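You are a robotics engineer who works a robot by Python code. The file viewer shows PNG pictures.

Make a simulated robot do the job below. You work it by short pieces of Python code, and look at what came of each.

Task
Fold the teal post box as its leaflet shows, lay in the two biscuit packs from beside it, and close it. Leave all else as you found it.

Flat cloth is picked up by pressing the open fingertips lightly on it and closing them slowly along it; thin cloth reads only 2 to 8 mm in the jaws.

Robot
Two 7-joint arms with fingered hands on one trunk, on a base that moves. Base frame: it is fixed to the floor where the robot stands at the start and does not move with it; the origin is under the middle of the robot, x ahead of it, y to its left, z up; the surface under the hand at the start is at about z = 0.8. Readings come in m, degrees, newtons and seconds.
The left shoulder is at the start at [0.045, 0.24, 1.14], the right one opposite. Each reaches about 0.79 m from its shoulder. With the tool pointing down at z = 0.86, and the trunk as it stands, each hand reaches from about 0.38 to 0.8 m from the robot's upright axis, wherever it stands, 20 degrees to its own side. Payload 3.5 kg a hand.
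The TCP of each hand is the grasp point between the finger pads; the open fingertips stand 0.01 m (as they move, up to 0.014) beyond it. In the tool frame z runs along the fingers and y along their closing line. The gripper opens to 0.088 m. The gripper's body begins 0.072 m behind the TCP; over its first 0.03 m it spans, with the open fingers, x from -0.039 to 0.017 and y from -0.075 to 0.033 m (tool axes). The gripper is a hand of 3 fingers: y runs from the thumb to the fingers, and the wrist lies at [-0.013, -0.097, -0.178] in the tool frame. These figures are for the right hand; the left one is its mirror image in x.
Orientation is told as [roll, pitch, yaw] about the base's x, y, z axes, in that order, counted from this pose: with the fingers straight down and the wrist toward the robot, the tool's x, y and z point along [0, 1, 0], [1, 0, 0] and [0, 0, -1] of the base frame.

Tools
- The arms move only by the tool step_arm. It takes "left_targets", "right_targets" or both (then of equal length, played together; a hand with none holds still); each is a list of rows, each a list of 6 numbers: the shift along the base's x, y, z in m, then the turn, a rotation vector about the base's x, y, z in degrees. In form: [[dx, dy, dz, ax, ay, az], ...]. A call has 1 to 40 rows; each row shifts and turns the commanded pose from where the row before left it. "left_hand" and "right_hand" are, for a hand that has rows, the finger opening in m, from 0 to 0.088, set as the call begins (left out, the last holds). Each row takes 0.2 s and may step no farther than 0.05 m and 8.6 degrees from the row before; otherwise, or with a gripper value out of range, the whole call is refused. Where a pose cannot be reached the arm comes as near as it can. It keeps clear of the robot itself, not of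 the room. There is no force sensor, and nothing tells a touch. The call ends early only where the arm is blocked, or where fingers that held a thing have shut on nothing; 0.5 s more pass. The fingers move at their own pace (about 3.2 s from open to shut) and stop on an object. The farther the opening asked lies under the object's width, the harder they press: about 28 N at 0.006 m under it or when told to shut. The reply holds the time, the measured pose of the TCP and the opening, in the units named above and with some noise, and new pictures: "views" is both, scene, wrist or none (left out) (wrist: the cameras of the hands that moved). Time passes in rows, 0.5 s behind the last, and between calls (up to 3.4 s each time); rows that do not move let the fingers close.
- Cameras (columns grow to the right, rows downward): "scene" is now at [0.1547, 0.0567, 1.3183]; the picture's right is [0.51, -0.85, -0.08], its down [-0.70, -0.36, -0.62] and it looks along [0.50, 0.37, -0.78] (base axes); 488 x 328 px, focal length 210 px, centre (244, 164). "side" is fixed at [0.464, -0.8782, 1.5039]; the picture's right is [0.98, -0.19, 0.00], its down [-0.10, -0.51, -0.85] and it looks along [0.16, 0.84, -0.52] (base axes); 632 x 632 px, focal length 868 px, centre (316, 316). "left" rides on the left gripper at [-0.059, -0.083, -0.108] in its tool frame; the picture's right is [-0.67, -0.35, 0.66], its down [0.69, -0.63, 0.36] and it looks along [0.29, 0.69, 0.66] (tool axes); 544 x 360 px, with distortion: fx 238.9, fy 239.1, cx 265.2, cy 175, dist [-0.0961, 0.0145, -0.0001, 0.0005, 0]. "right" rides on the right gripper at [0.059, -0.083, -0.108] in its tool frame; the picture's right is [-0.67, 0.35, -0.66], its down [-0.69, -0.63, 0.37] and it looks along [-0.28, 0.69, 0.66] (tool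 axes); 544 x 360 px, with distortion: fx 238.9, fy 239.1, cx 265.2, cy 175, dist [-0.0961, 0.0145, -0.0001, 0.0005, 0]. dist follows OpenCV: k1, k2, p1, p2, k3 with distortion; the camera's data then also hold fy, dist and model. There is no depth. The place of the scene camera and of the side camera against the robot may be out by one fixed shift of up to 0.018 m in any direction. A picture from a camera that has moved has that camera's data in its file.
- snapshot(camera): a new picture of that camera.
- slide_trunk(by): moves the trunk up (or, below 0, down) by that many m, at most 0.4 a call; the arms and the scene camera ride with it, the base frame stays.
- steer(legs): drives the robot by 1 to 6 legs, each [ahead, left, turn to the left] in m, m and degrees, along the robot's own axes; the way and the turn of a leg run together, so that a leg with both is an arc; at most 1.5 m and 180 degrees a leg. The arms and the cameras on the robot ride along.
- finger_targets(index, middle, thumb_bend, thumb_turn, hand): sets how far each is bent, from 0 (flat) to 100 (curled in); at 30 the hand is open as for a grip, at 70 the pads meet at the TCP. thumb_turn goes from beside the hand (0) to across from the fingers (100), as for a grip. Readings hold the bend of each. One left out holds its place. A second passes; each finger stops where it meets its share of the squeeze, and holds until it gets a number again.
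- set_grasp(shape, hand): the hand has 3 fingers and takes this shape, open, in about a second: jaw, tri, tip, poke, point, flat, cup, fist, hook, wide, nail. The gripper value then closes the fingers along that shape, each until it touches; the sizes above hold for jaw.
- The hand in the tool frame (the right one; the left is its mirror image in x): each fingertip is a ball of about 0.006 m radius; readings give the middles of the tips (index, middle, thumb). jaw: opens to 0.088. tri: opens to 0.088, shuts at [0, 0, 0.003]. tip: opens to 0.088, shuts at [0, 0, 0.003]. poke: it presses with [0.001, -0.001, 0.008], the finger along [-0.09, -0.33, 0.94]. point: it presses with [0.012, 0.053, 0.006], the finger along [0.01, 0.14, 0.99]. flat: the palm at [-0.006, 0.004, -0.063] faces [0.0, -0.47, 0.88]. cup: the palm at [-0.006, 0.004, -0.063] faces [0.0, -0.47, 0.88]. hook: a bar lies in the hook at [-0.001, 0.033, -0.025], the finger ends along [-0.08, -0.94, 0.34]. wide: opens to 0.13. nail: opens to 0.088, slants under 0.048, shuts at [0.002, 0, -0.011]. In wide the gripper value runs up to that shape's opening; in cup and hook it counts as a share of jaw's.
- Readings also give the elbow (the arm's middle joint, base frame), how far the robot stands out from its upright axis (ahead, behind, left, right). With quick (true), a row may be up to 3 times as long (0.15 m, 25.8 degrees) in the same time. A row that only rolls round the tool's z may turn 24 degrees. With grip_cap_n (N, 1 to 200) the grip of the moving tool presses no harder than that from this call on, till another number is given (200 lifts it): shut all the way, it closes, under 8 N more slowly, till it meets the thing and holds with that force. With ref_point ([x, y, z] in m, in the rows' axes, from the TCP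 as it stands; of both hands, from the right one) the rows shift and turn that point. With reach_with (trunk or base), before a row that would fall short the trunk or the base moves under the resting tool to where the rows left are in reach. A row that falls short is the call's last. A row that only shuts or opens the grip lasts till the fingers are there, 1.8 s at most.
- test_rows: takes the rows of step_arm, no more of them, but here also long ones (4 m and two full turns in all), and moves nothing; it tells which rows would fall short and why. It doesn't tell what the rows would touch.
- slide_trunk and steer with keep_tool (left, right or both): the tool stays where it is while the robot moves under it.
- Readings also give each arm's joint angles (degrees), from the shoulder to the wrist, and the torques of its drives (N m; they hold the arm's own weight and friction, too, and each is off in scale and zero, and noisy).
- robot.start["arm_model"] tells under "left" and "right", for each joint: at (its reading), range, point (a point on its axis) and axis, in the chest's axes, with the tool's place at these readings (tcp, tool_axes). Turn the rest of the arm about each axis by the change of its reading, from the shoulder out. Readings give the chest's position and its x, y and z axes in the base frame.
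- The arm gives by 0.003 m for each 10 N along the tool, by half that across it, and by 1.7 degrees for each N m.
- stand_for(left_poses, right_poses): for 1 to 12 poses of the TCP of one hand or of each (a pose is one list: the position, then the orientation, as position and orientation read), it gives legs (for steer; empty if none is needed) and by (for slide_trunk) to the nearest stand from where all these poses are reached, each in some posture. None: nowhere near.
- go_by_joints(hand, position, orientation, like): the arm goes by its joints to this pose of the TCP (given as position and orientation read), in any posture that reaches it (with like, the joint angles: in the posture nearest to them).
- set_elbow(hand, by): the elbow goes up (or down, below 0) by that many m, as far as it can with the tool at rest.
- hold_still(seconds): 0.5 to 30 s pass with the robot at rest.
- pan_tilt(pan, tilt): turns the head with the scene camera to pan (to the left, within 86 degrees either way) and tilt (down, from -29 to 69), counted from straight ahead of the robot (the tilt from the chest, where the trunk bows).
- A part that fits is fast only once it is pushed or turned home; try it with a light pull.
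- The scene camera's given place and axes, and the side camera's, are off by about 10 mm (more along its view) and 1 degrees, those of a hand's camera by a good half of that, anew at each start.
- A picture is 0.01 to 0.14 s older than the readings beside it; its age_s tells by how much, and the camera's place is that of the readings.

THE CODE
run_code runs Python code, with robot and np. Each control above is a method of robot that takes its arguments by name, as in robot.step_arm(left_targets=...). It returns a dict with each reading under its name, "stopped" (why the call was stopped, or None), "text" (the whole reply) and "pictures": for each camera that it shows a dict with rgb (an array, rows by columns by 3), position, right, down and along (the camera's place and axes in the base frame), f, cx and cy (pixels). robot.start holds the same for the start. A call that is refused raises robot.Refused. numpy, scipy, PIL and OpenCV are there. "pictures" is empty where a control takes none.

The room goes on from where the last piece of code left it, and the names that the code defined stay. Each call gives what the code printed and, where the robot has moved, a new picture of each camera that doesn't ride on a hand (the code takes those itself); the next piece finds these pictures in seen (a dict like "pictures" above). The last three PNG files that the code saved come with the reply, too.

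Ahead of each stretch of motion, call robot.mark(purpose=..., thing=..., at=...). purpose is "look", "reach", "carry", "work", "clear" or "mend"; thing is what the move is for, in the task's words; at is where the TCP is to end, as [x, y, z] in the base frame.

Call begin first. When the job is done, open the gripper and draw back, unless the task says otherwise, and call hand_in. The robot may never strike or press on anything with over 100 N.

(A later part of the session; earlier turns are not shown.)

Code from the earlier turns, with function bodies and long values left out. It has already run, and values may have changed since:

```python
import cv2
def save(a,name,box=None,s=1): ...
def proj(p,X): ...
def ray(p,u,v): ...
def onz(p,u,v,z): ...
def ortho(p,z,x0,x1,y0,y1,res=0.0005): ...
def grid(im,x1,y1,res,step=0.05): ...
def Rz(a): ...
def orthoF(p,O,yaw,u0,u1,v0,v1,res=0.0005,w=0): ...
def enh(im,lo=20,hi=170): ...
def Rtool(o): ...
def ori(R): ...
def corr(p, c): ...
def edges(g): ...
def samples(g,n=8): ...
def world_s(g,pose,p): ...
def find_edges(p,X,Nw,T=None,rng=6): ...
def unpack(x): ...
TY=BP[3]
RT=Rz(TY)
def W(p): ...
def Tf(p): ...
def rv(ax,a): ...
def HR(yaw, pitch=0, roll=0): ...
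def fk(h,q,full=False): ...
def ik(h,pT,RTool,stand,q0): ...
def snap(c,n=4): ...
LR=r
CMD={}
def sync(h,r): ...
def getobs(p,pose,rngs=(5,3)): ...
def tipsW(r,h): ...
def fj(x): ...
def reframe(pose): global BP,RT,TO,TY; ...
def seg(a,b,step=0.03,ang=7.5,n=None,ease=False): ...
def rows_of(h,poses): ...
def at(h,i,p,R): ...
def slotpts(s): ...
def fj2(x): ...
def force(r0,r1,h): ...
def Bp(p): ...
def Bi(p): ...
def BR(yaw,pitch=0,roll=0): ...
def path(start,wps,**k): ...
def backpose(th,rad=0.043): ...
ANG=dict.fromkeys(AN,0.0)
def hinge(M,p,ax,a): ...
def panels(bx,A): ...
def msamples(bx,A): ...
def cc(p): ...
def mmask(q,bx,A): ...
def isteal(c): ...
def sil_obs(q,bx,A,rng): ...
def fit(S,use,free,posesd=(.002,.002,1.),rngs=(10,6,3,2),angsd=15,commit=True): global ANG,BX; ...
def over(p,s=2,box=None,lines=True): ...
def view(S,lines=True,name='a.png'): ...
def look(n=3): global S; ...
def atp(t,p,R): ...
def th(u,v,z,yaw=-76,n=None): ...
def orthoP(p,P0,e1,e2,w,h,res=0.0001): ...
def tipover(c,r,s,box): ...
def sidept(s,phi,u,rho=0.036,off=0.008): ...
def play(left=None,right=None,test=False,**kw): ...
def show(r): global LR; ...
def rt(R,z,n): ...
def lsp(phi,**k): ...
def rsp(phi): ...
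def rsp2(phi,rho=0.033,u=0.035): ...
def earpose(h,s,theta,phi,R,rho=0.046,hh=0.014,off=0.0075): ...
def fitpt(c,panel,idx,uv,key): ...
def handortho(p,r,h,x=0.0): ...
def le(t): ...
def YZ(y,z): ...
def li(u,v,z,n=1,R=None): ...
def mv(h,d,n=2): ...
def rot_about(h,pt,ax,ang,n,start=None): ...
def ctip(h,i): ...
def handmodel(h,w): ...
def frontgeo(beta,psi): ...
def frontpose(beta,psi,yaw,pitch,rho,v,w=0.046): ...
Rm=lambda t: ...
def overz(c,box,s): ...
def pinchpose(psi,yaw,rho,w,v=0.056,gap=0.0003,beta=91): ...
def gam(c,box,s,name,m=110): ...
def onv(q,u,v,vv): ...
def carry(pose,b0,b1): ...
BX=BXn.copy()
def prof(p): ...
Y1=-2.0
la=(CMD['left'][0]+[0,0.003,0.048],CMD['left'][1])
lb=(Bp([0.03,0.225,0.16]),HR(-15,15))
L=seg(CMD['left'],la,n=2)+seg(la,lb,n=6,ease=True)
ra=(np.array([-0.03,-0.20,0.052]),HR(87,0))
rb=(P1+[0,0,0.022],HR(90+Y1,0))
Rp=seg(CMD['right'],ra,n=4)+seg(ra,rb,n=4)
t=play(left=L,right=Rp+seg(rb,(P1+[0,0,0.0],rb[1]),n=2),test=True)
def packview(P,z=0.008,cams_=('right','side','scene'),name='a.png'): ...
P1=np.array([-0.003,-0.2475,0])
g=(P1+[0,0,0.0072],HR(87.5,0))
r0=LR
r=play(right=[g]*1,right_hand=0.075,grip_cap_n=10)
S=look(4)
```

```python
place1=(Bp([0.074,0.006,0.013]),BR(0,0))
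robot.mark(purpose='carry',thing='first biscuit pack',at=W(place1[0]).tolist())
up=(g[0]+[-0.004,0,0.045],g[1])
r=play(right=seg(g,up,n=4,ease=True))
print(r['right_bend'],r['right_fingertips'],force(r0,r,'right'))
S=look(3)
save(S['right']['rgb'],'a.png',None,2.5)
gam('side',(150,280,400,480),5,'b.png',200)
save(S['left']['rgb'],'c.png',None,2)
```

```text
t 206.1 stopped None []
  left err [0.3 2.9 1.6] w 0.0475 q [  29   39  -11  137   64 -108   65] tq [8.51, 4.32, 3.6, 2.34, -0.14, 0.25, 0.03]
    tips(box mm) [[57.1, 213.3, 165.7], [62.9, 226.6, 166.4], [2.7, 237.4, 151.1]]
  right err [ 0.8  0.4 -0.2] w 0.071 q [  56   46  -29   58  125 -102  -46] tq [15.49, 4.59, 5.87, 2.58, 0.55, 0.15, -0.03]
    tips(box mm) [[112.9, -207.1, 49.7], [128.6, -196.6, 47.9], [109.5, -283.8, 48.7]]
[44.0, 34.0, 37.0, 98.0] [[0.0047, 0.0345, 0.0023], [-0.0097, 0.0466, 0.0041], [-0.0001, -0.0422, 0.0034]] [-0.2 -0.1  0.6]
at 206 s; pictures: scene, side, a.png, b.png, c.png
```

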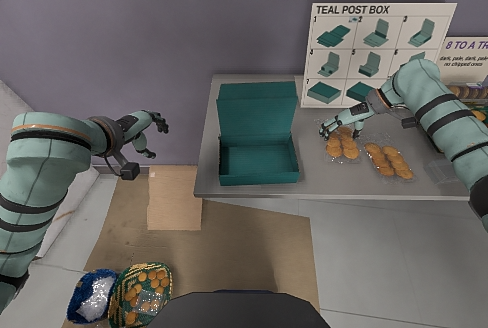

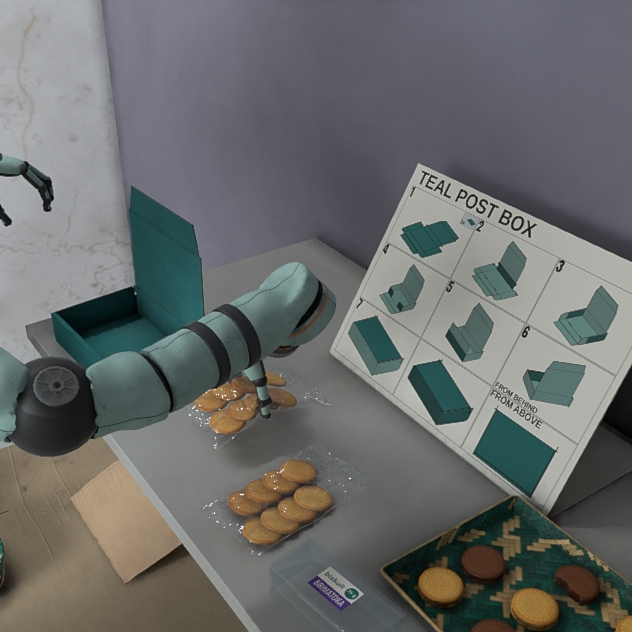

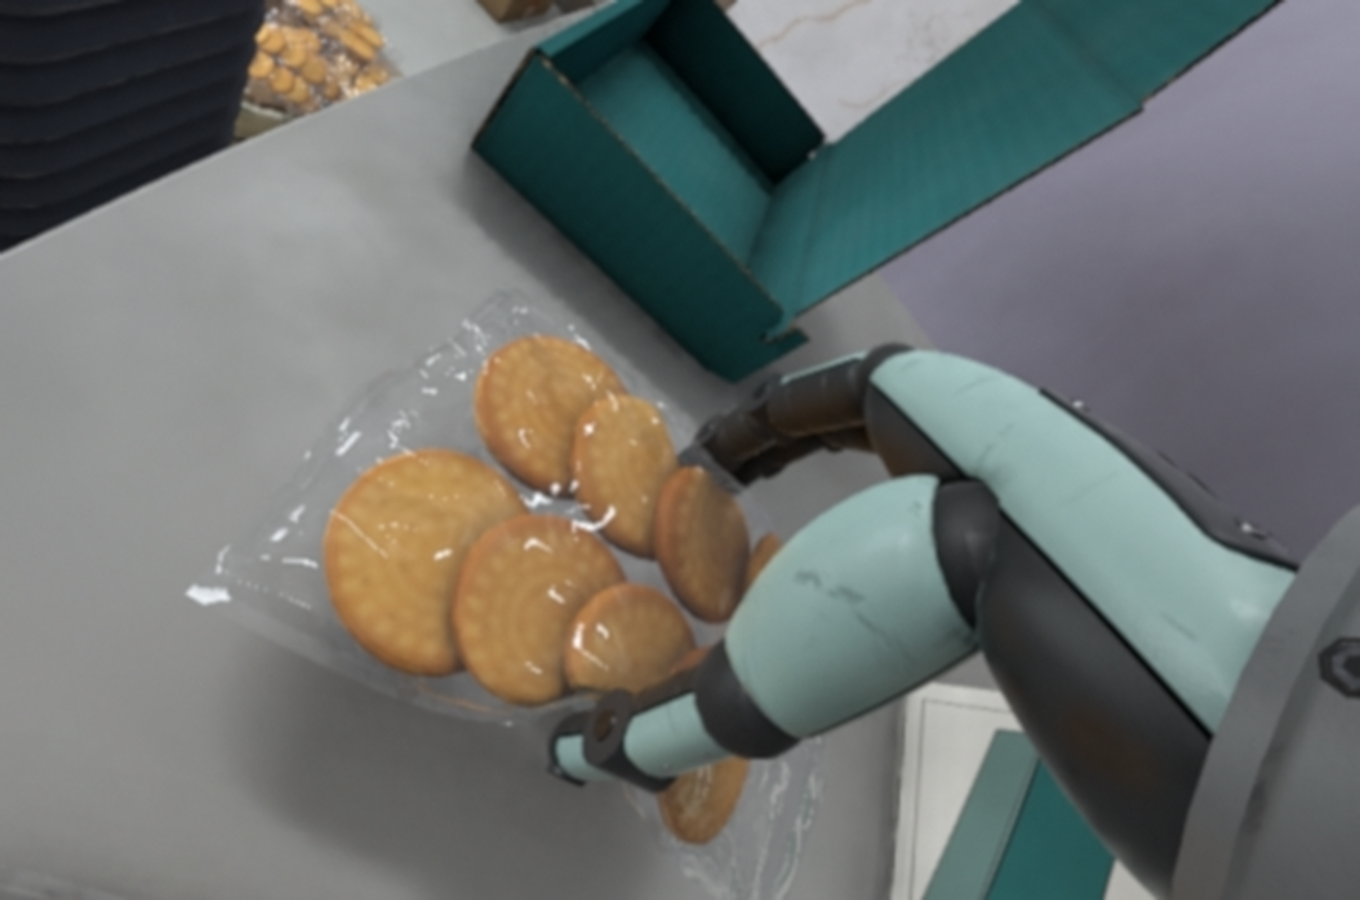

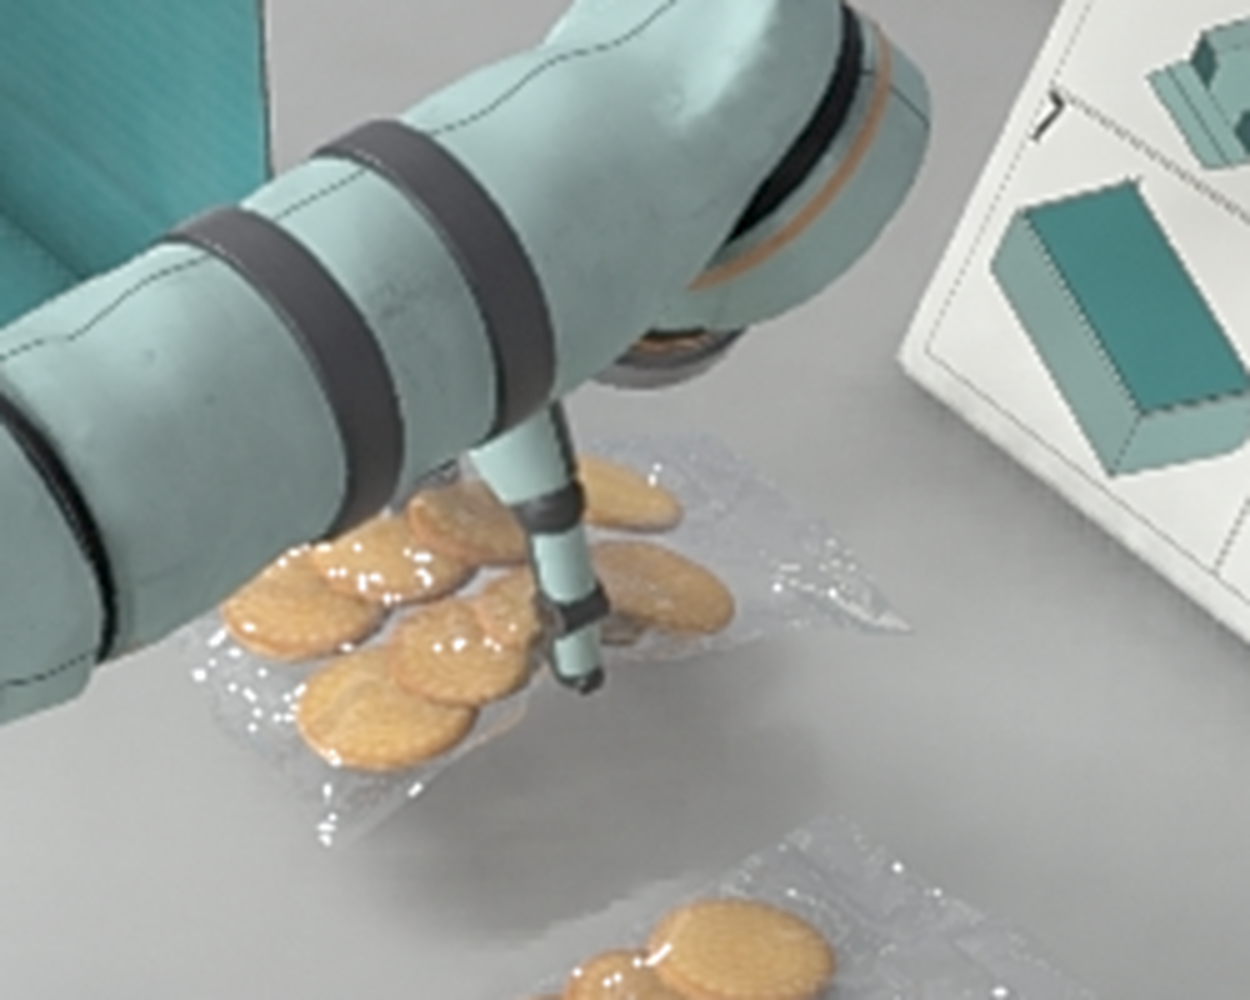

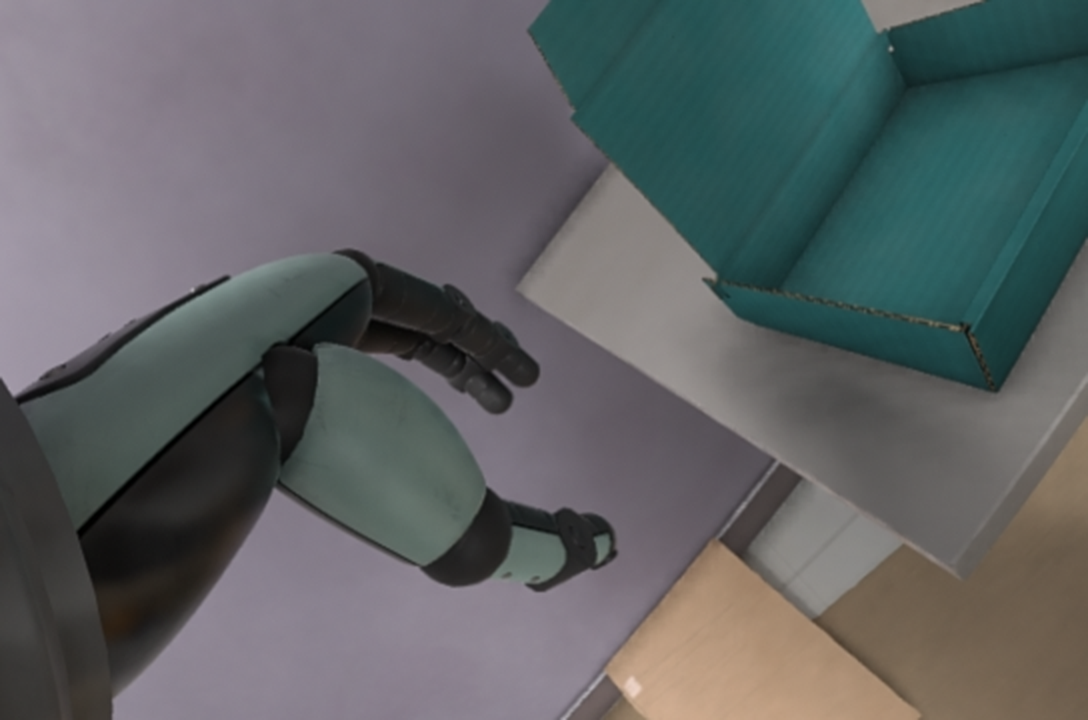

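```python
from scipy.interpolate import PchipInterpolator as PC
def spline(keys,n):
    # keys: (t,u,v,z,yaw,pitch,roll)
    K=np.array(keys,float); f=PC(K[:,0],K[:,1:]); out=[]
    for t in np.linspace(K[0,0],K[-1,0],n+1)[1:]:
        x=f(t); out.append((x[:3],HR(*x[3:])))
    return out
def lidgap(l):
    g=[]
    for p,R in l:
        X=np.array([[x,y,0] for x in np.linspace(-.097,.08,12) for y in (-.053,.053)])@R.T+p; B=Bi(X)
        g.append(np.min(np.hypot(np.clip(0.136-B[:,0],0,None),np.clip(np.abs(B[:,1])-0.105,0,None))))
    return np.round(g,3)
c=CMD['right'][0]; e=Bp([0.070,0.008,0.088]); m=Bp([0.06,-0.12,0.108])
l=spline([(0,*c,87.5,0,0),(0.3,-0.05,-0.22,0.10,60,0,0),(0.65,*m,22,0,0),(1,*e,BX[3],0,0)],15)
print(lidgap(l))
t=play(right=l+seg(l[-1],place1,n=4),test=True)
if t['text'].startswith('every'):
    r=play(right=l)
    print(r['right_bend'],r['right_fingertips'])
    S=look(3); view(S,False)
else: print(t['text'])
```

```text
[0.085 0.083 0.079 0.074 0.068 0.059 0.048 0.039 0.029 0.023 0.018 0.014
 0.012 0.013 0.013]
19 rows: every row is in reach
t 210.5 stopped None []
  left err [0.6 4.  0. ] w 0.0475 q [  29   38  -11  137   63 -108   65] tq [8.72, 4.85, 3.73, 2.23, -0.16, 0.23, 0.07]
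    tips(box mm) [[57.4, 214.3, 164.1], [63.2, 227.7, 164.8], [3.0, 238.4, 149.5]]
  right err [0.4 0.3 0.6] w 0.0776 q [  63   30  -53  105   65 -112  104] tq [13.28, 1.72, 7.25, 2.83, -0.49, 0.04, -0.07]
    tips(box mm) [[113.5, 13.5, 84.7], [114.5, -0.2, 84.8], [25.4, 9.1, 85.1]]
[36.0, 35.0, 35.0, 98.0] [[0.0052, 0.0431, 0.004], [-0.0085, 0.0441, 0.004], [0.0009, -0.045, 0.0035]]
at 211 s; pictures: scene, side, a.png
```

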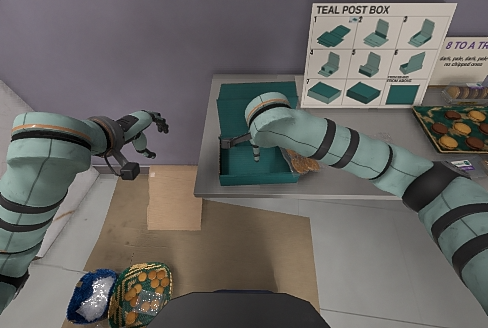

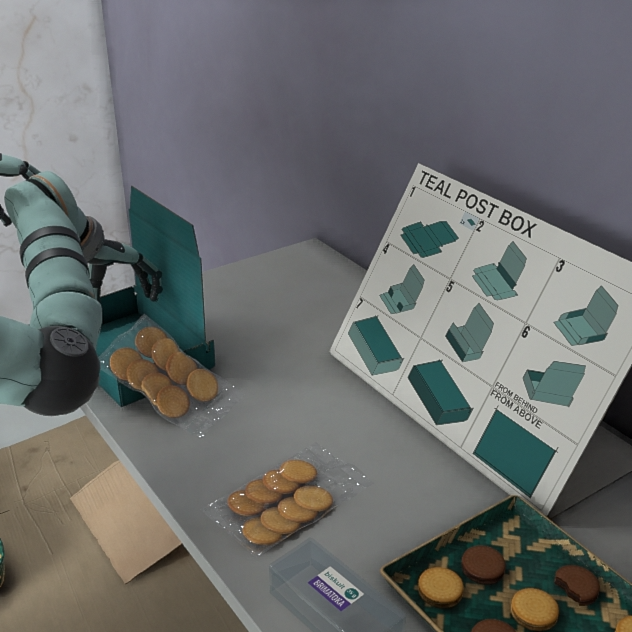

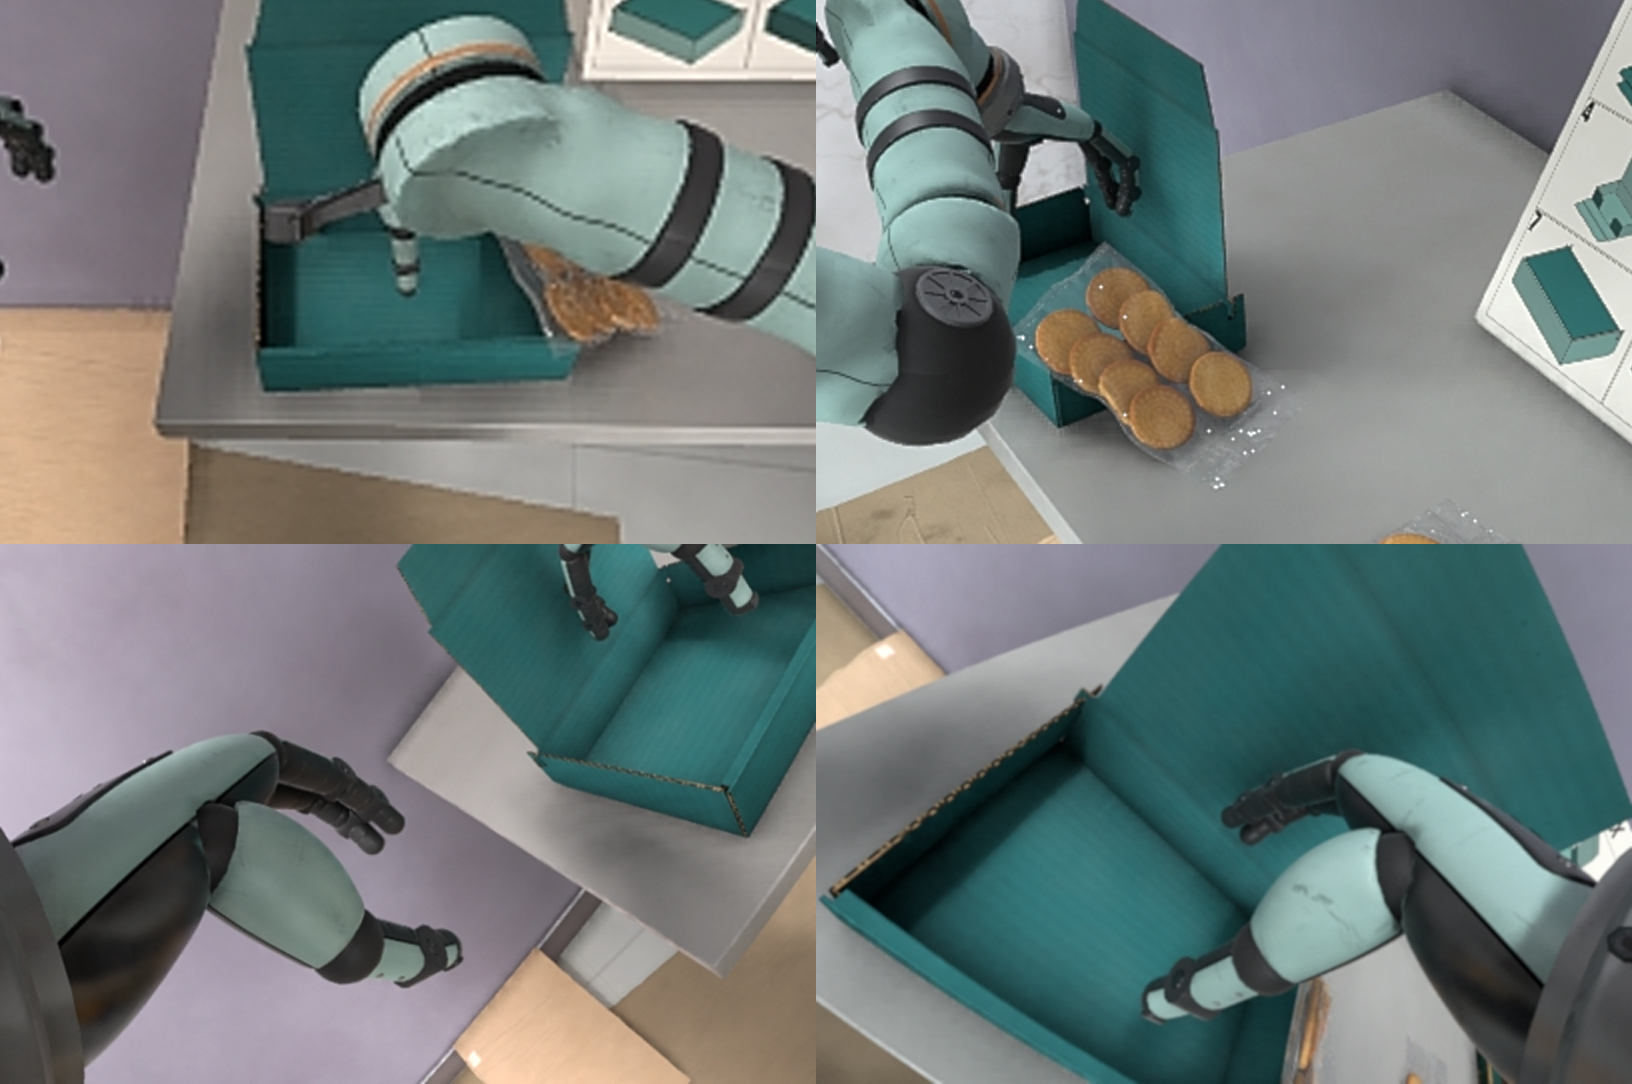

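```python
S=look(8)
fit(S,['scene','side','left','right'],['back','lid','sL','sR','front'],posesd=(.004,.004,2),rngs=(6,4,3,2))
gam('side',(80,290,260,460),7,'a.png',220)
gam('scene',(260,120,350,200),13,'b.png',220)
q=cc(S['side'])
for uv in [(236,387),(203,438)]: print([Bi(Tf(onz(q,*uv,W([0,0,z])[2]))).round(3) for z in (0.003,)])
for uv in [(143,316),(101,361)]: print([Bi(Tf(onz(q,*uv,W([0,0,z])[2]))).round(3) for z in (0.05,0.06,0.07)])
```

```text
n {'scene': 163, 'side': 77, 'left': 76, 'right': 59} rms 0.67 BX [-0.1345 -0.0126  0.      3.6117] {'back': '88.5+-0.4', 'lid': '0.7+-0.5', 'sL': '91.7+-0.3', 'sR': '98.6+-0.5', 'front': '89.2+-0.3'}
[array([ 0.144, -0.164,  0.003])]
[array([ 0.049, -0.23 ,  0.003])]
[array([0.101, 0.013, 0.05 ]), array([ 0.094, -0.002,  0.06 ]), array([ 0.086, -0.017,  0.07 ])]
[array([-0.001, -0.056,  0.05 ]), array([-0.007, -0.071,  0.06 ]), array([-0.013, -0.085,  0.07 ])]
at 211 s; pictures: a.png, b.png
```

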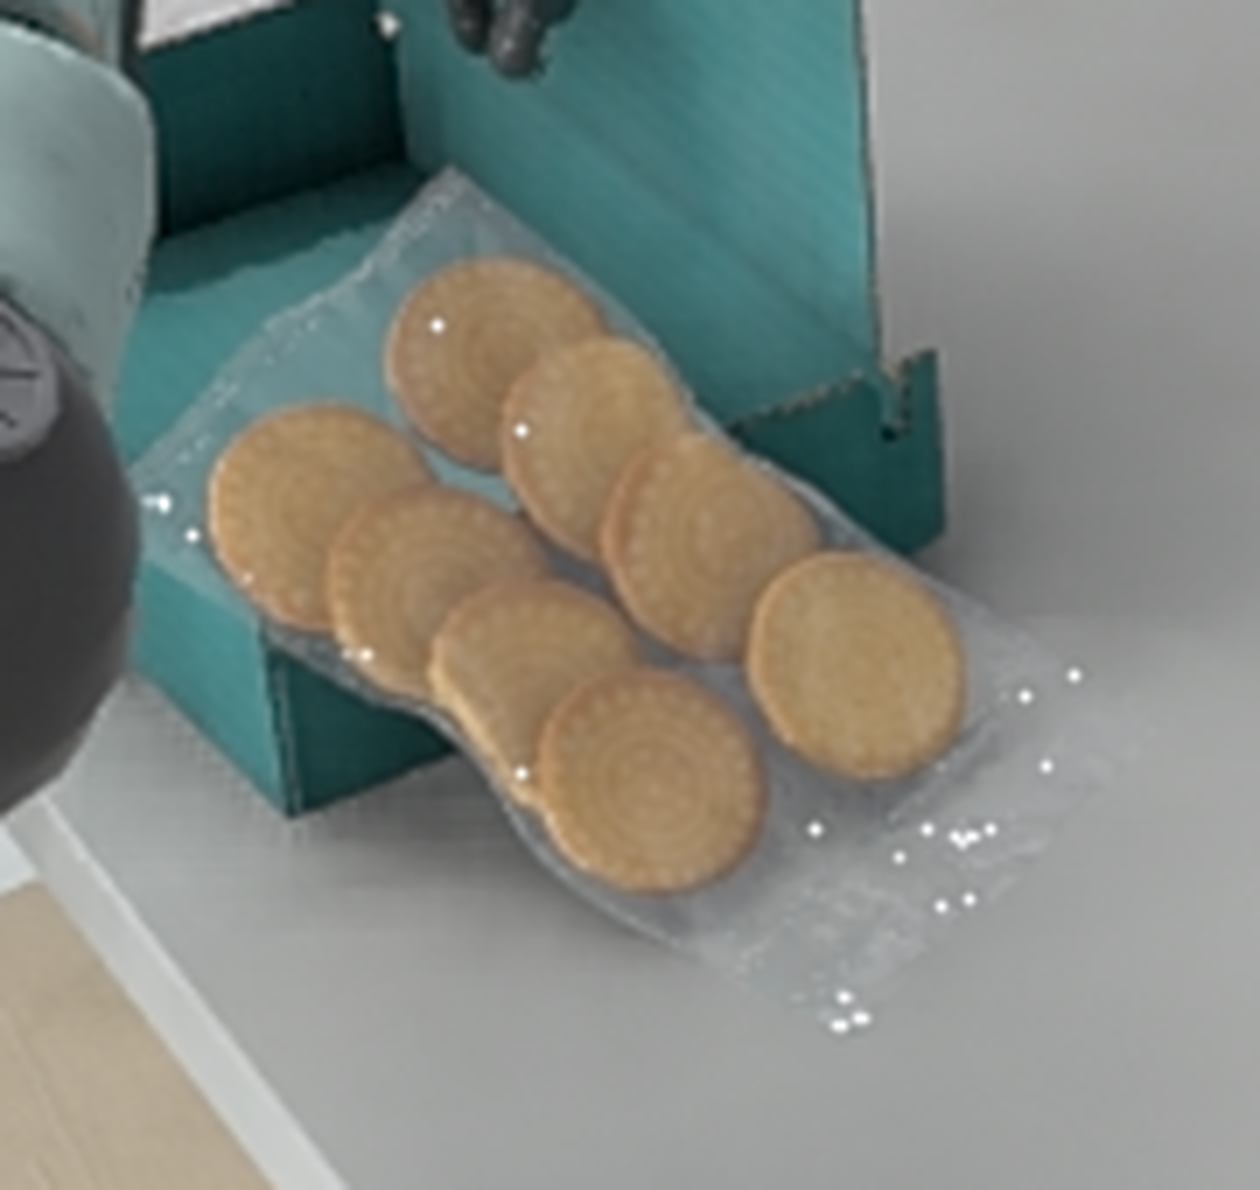

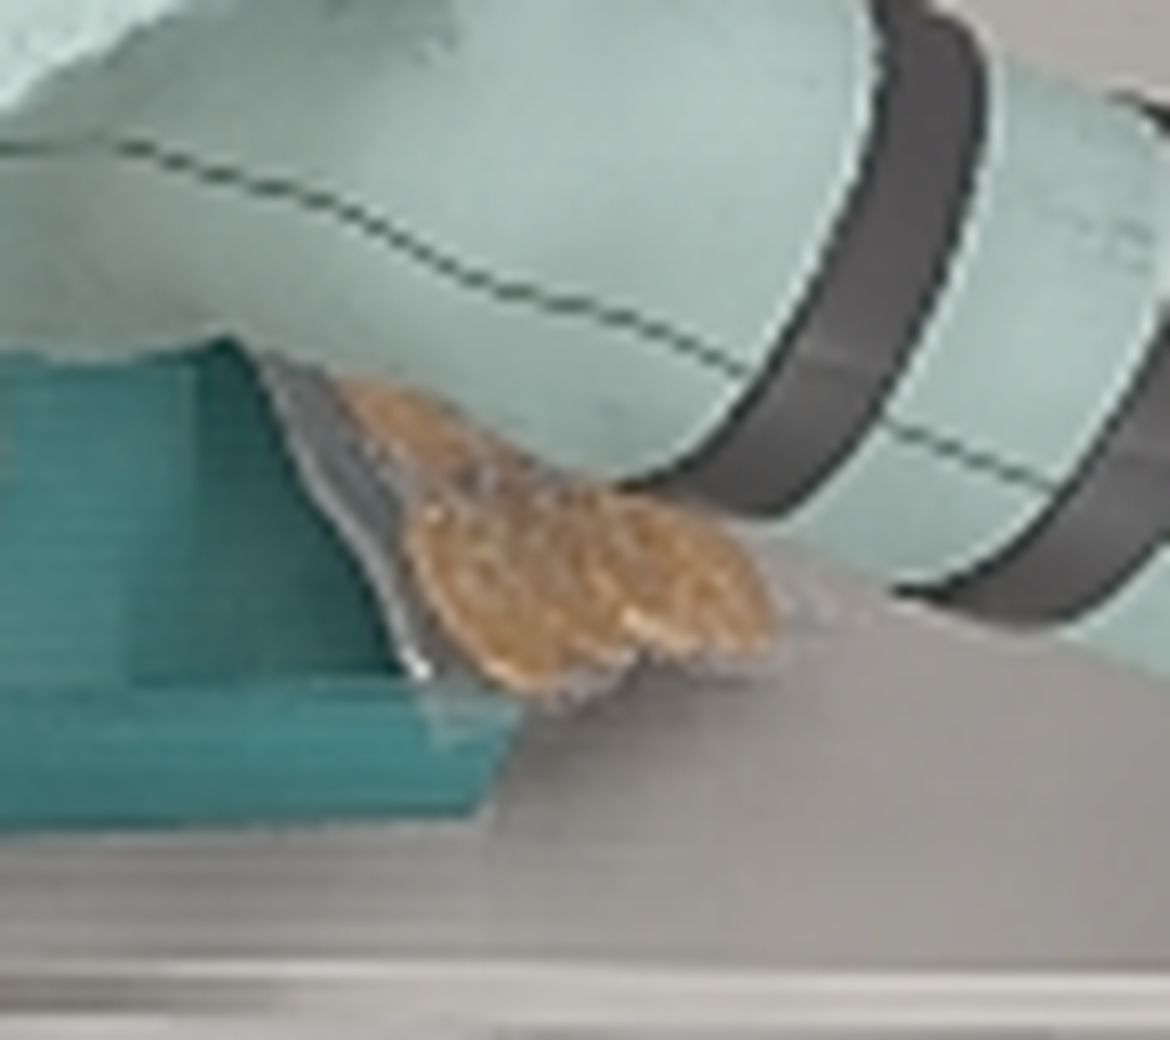

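```python
ANG['sR']=90.3; ANG['sL']=90.3; ANG['front']=91
def tri(obs):
    A=np.zeros((3,3)); b=np.zeros(3); L_=[]
    for c,uv in obs:
        q=cc(S[c]); d=ray(q,*uv); d/=np.linalg.norm(d); M=np.eye(3)-np.outer(d,d); A+=M; b+=M@q['position']; L_.append((M,q['position']))
    X=np.linalg.solve(A,b); return Bi(Tf(X)).round(4),np.round([np.linalg.norm(M@(X-p)) for M,p in L_],4)
sd_=lambda x,y:(80+x/7,290+y/7); sc_=lambda x,y:(260+x/13,120+y/13)
print('far top corner',tri([('side',sd_(450,165)),('scene',sc_(235,335))]))
print('near top corner',tri([('side',sd_(115,490)),('scene',sc_(445,745))]))
print('near bisc1',tri([('side',sd_(325,515)),('scene',sc_(490,595))]))
print('near bisc4',tri([('side',sd_(652,782)),('scene',sc_(725,585))]))
print('far bisc1',tri([('side',sd_(500,362)),('scene',sc_(415,440))]))
q=cc(S['side'])
for n_,p in [('far4',(857,665)),('near4',(652,782))]: print(n_,[Bi(Tf(onz(q,*sd_(*p),W([0,0,z])[2]))).round(3) for z in (0.01,0.02,0.03)])
for n_,p in [('far2',(600,445)),('near2',(440,590)),('far3',(708,545)),('near3',(540,680))]: print(n_,[Bi(Tf(onz(q,*sd_(*p),W([0,0,z])[2]))).round(3) for z in (0.03,0.04,0.05,0.06)])
```

```text
far top corner (array([ 0.0674, -0.0519,  0.0917]), array([0.0064, 0.0064]))
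near top corner (array([-0.0207, -0.0824,  0.0705]), array([0.0034, 0.0034]))
near bisc1 (array([ 0.0151, -0.0999,  0.0617]), array([0.0007, 0.0007]))
near bisc4 (array([ 0.0428, -0.1649,  0.0223]), array([0.0028, 0.0028]))
far bisc1 (array([ 0.0548, -0.09  ,  0.0702]), array([0.0062, 0.0062]))
far4 [array([ 0.105, -0.139,  0.01 ]), array([ 0.098, -0.152,  0.02 ]), array([ 0.091, -0.164,  0.03 ])]
near4 [array([ 0.054, -0.148,  0.01 ]), array([ 0.048, -0.16 ,  0.02 ]), array([ 0.041, -0.172,  0.03 ])]
far2 [array([ 0.091, -0.067,  0.03 ]), array([ 0.084, -0.081,  0.04 ]), array([ 0.077, -0.094,  0.05 ]), array([ 0.07 , -0.108,  0.06 ])]
near2 [array([ 0.04 , -0.093,  0.03 ]), array([ 0.034, -0.106,  0.04 ]), array([ 0.028, -0.119,  0.05 ]), array([ 0.022, -0.133,  0.06 ])]
far3 [array([ 0.09 , -0.111,  0.03 ]), array([ 0.083, -0.124,  0.04 ]), array([ 0.076, -0.137,  0.05 ]), array([ 0.069, -0.151,  0.06 ])]
near3 [array([ 0.041, -0.131,  0.03 ]), array([ 0.035, -0.144,  0.04 ]), array([ 0.029, -0.156,  0.05 ]), array([ 0.022, -0.169,  0.06 ])]
at 211 s; pictures: none, as the robot has not moved
```

```python
un=lambda x:np.array(x,float)/np.linalg.norm(x)
C=np.array([0.054,-0.123,0.042]); el=un([.40,-.78,-.485]); ew=un([.89,.456,0]); nn=un(np.cross(el,ew)); print(nn)
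yv=un(0.098*ew+0.02*el); Rg=Rz(BX[3])@np.c_[np.cross(yv,-nn),yv,-nn]
G=C+0.019*el-0.006*nn
pre=(Bp(G+0.034*nn),Rg); g=(Bp(G),Rg)
mid=(Bp([0.068,-0.09,0.115]),seg(CMD['right'],pre,n=2)[0][1])
l=seg(CMD['right'],(Bp([0.068,-0.02,0.112]),CMD['right'][1]),n=2); l+=seg(l[-1],mid,n=3); l+=seg(l[-1],pre,n=4)
t=play(right=l+seg(pre,g,n=2),test=True)
print(Bi(g[0]+np.array([[.005,.066,-.008],[-.009,.066,-.008],[0,-.067,-.008]])@Rg.T).round(3))
if t['text'].startswith('every'):
    robot.mark(purpose='mend',thing='first biscuit pack (slipped onto the box wall)',at=W(g[0]).tolist())
    r=play(right=l,right_hand=0.121)
    S=look(6); save(S['right']['rgb'],'a.png',None,3); gam('side',(80,270,280,460),6,'b.png',220)
else: print(t['text'])
```

```text
[ 0.22075627 -0.43086202  0.87499976]
11 rows: every row is in reach
[[ 0.124 -0.115  0.031]
 [ 0.127 -0.127  0.024]
 [-0.002 -0.158  0.041]]
t 213.4 stopped None []
  left err [0.1 2.3 0.6] w 0.0475 q [  29   39  -11  137   64 -108   65] tq [8.5, 4.67, 3.38, 2.15, -0.14, 0.23, 0.02]
    tips(box mm) [[55.1, 212.2, 164.7], [60.9, 225.6, 165.4], [0.7, 236.2, 150.1]]
  right err [-0.1  0.5  0.8] w 0.1217 q [ 39  50 -26  95  95 -74  41] tq [11.95, 4.33, 7.26, 3.72, 0.2, 0.31, -0.04]
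    tips(box mm) [[131.1, -129.9, 61.0], [135.3, -140.8, 54.4], [5.0, -173.5, 72.4]]
at 213 s; pictures: scene, side, a.png, b.png
```

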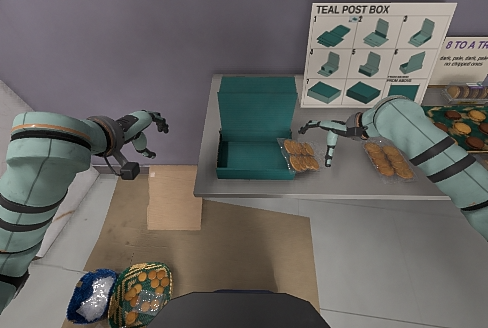

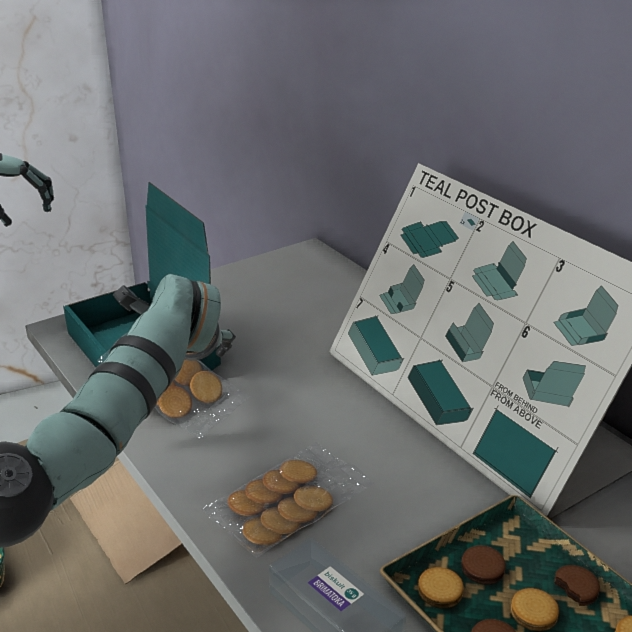

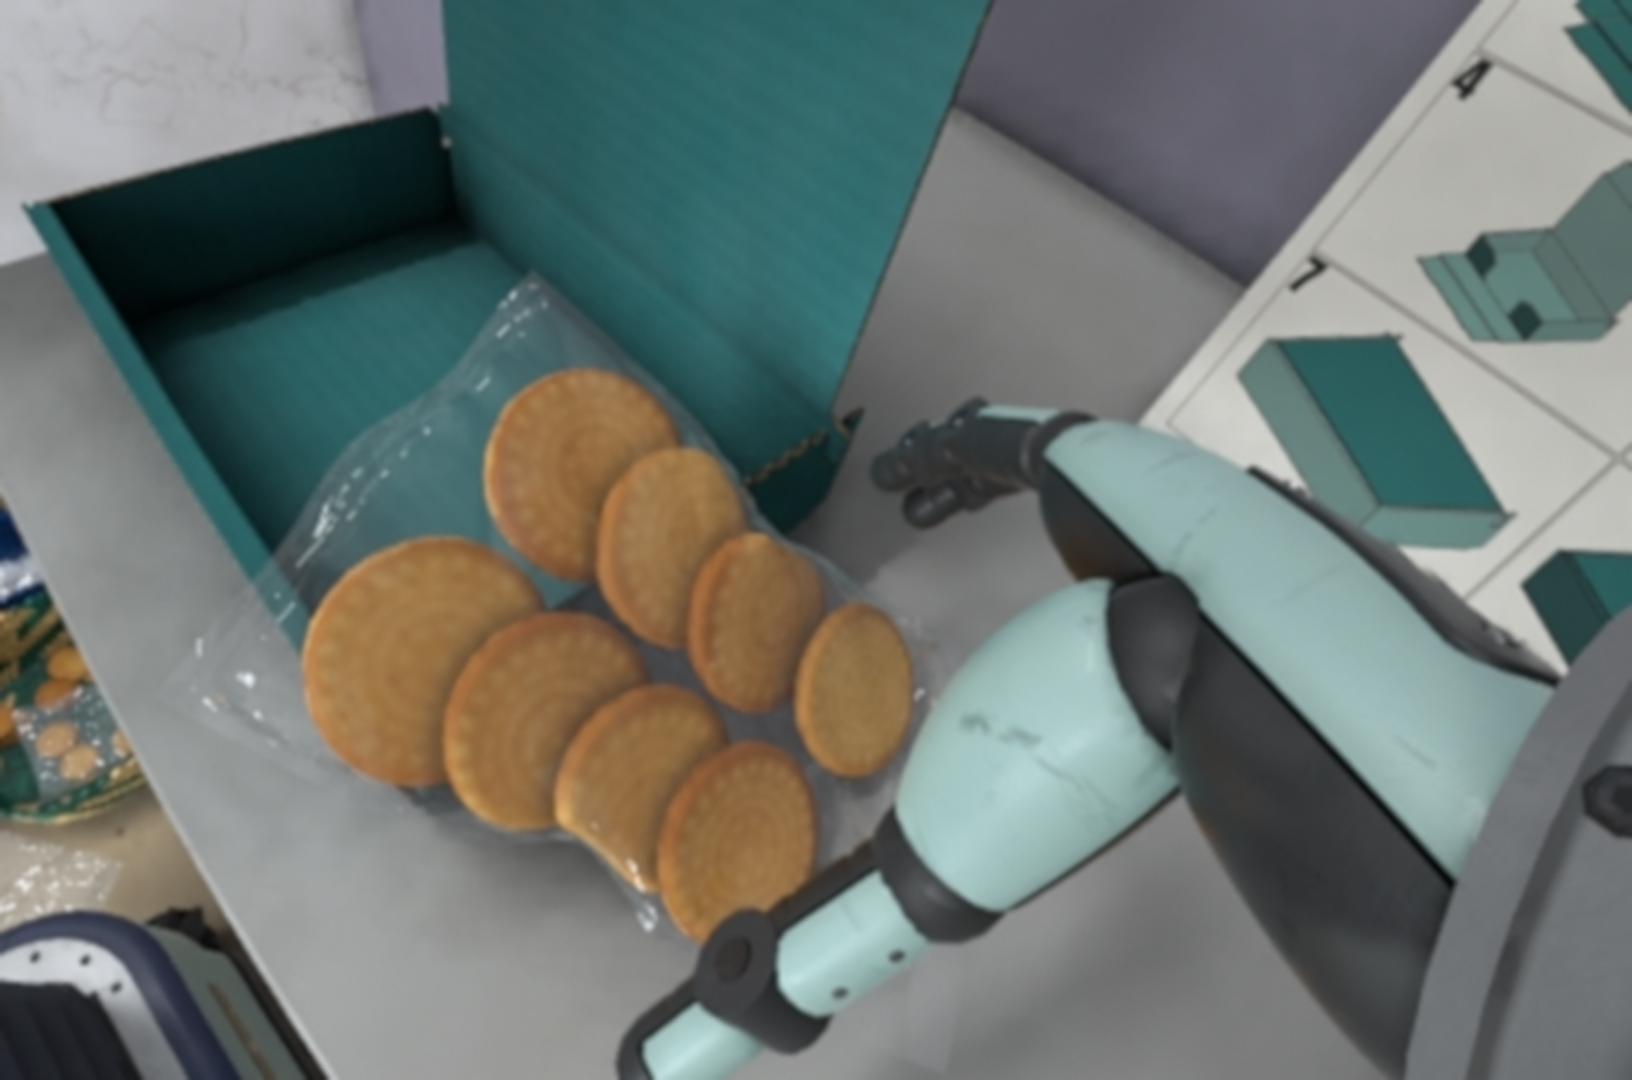

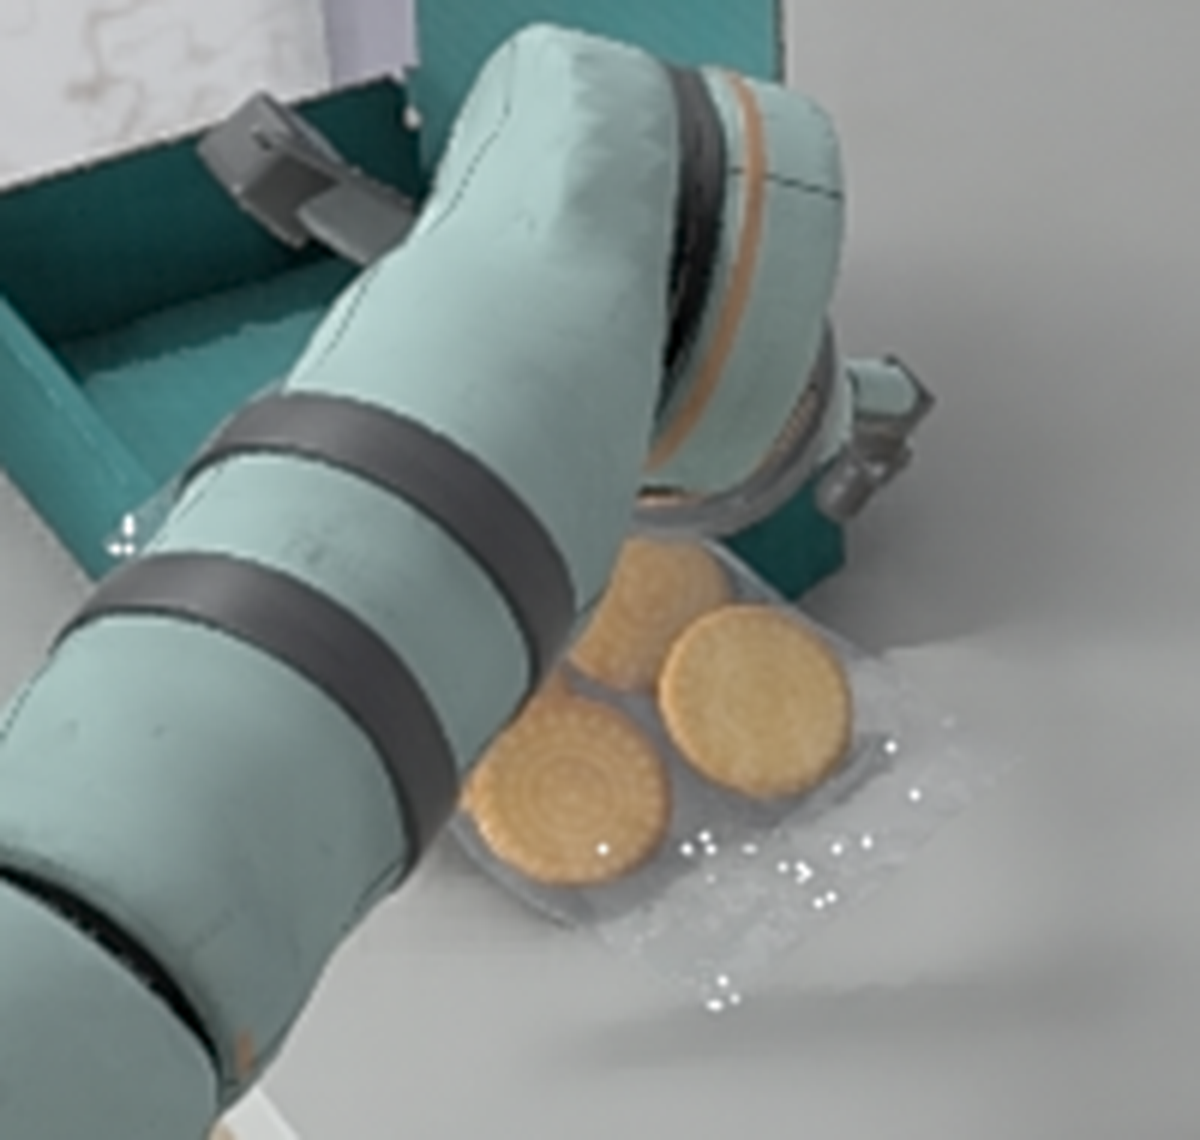

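```python
Cw=Bp(C); BX=np.array([-0.124,0.006,0,-2.0])
view(S,name='c.png')
fit(S,['scene','side','left'],['back','lid'],posesd=(.01,.01,4),rngs=(12,8,4,3,2))
view(S,name='c.png')
gam('scene',(260,115,350,195),13,'b.png',220)
r3=lambda x,y:(x/3,y/3); s6=lambda x,y:(80+x/6,270+y/6)
print('far4',tri([('right',r3(857,690)),('side',s6(756,700))]))
print('near4',tri([('right',r3(742,845)),('side',s6(567,790))]))
```

```text
n {'scene': 149, 'side': 96, 'left': 83} rms 0.63 BX [-0.1187 -0.0039  0.     -0.537 ] {'back': '88.4+-0.4', 'lid': '-1.3+-0.6'}
far4 (array([ 0.0951, -0.1574,  0.0181]), array([0.0012, 0.0012]))
near4 (array([ 0.0446, -0.1644,  0.0186]), array([0.0009, 0.0009]))
at 213 s; pictures: c.png, b.png
```

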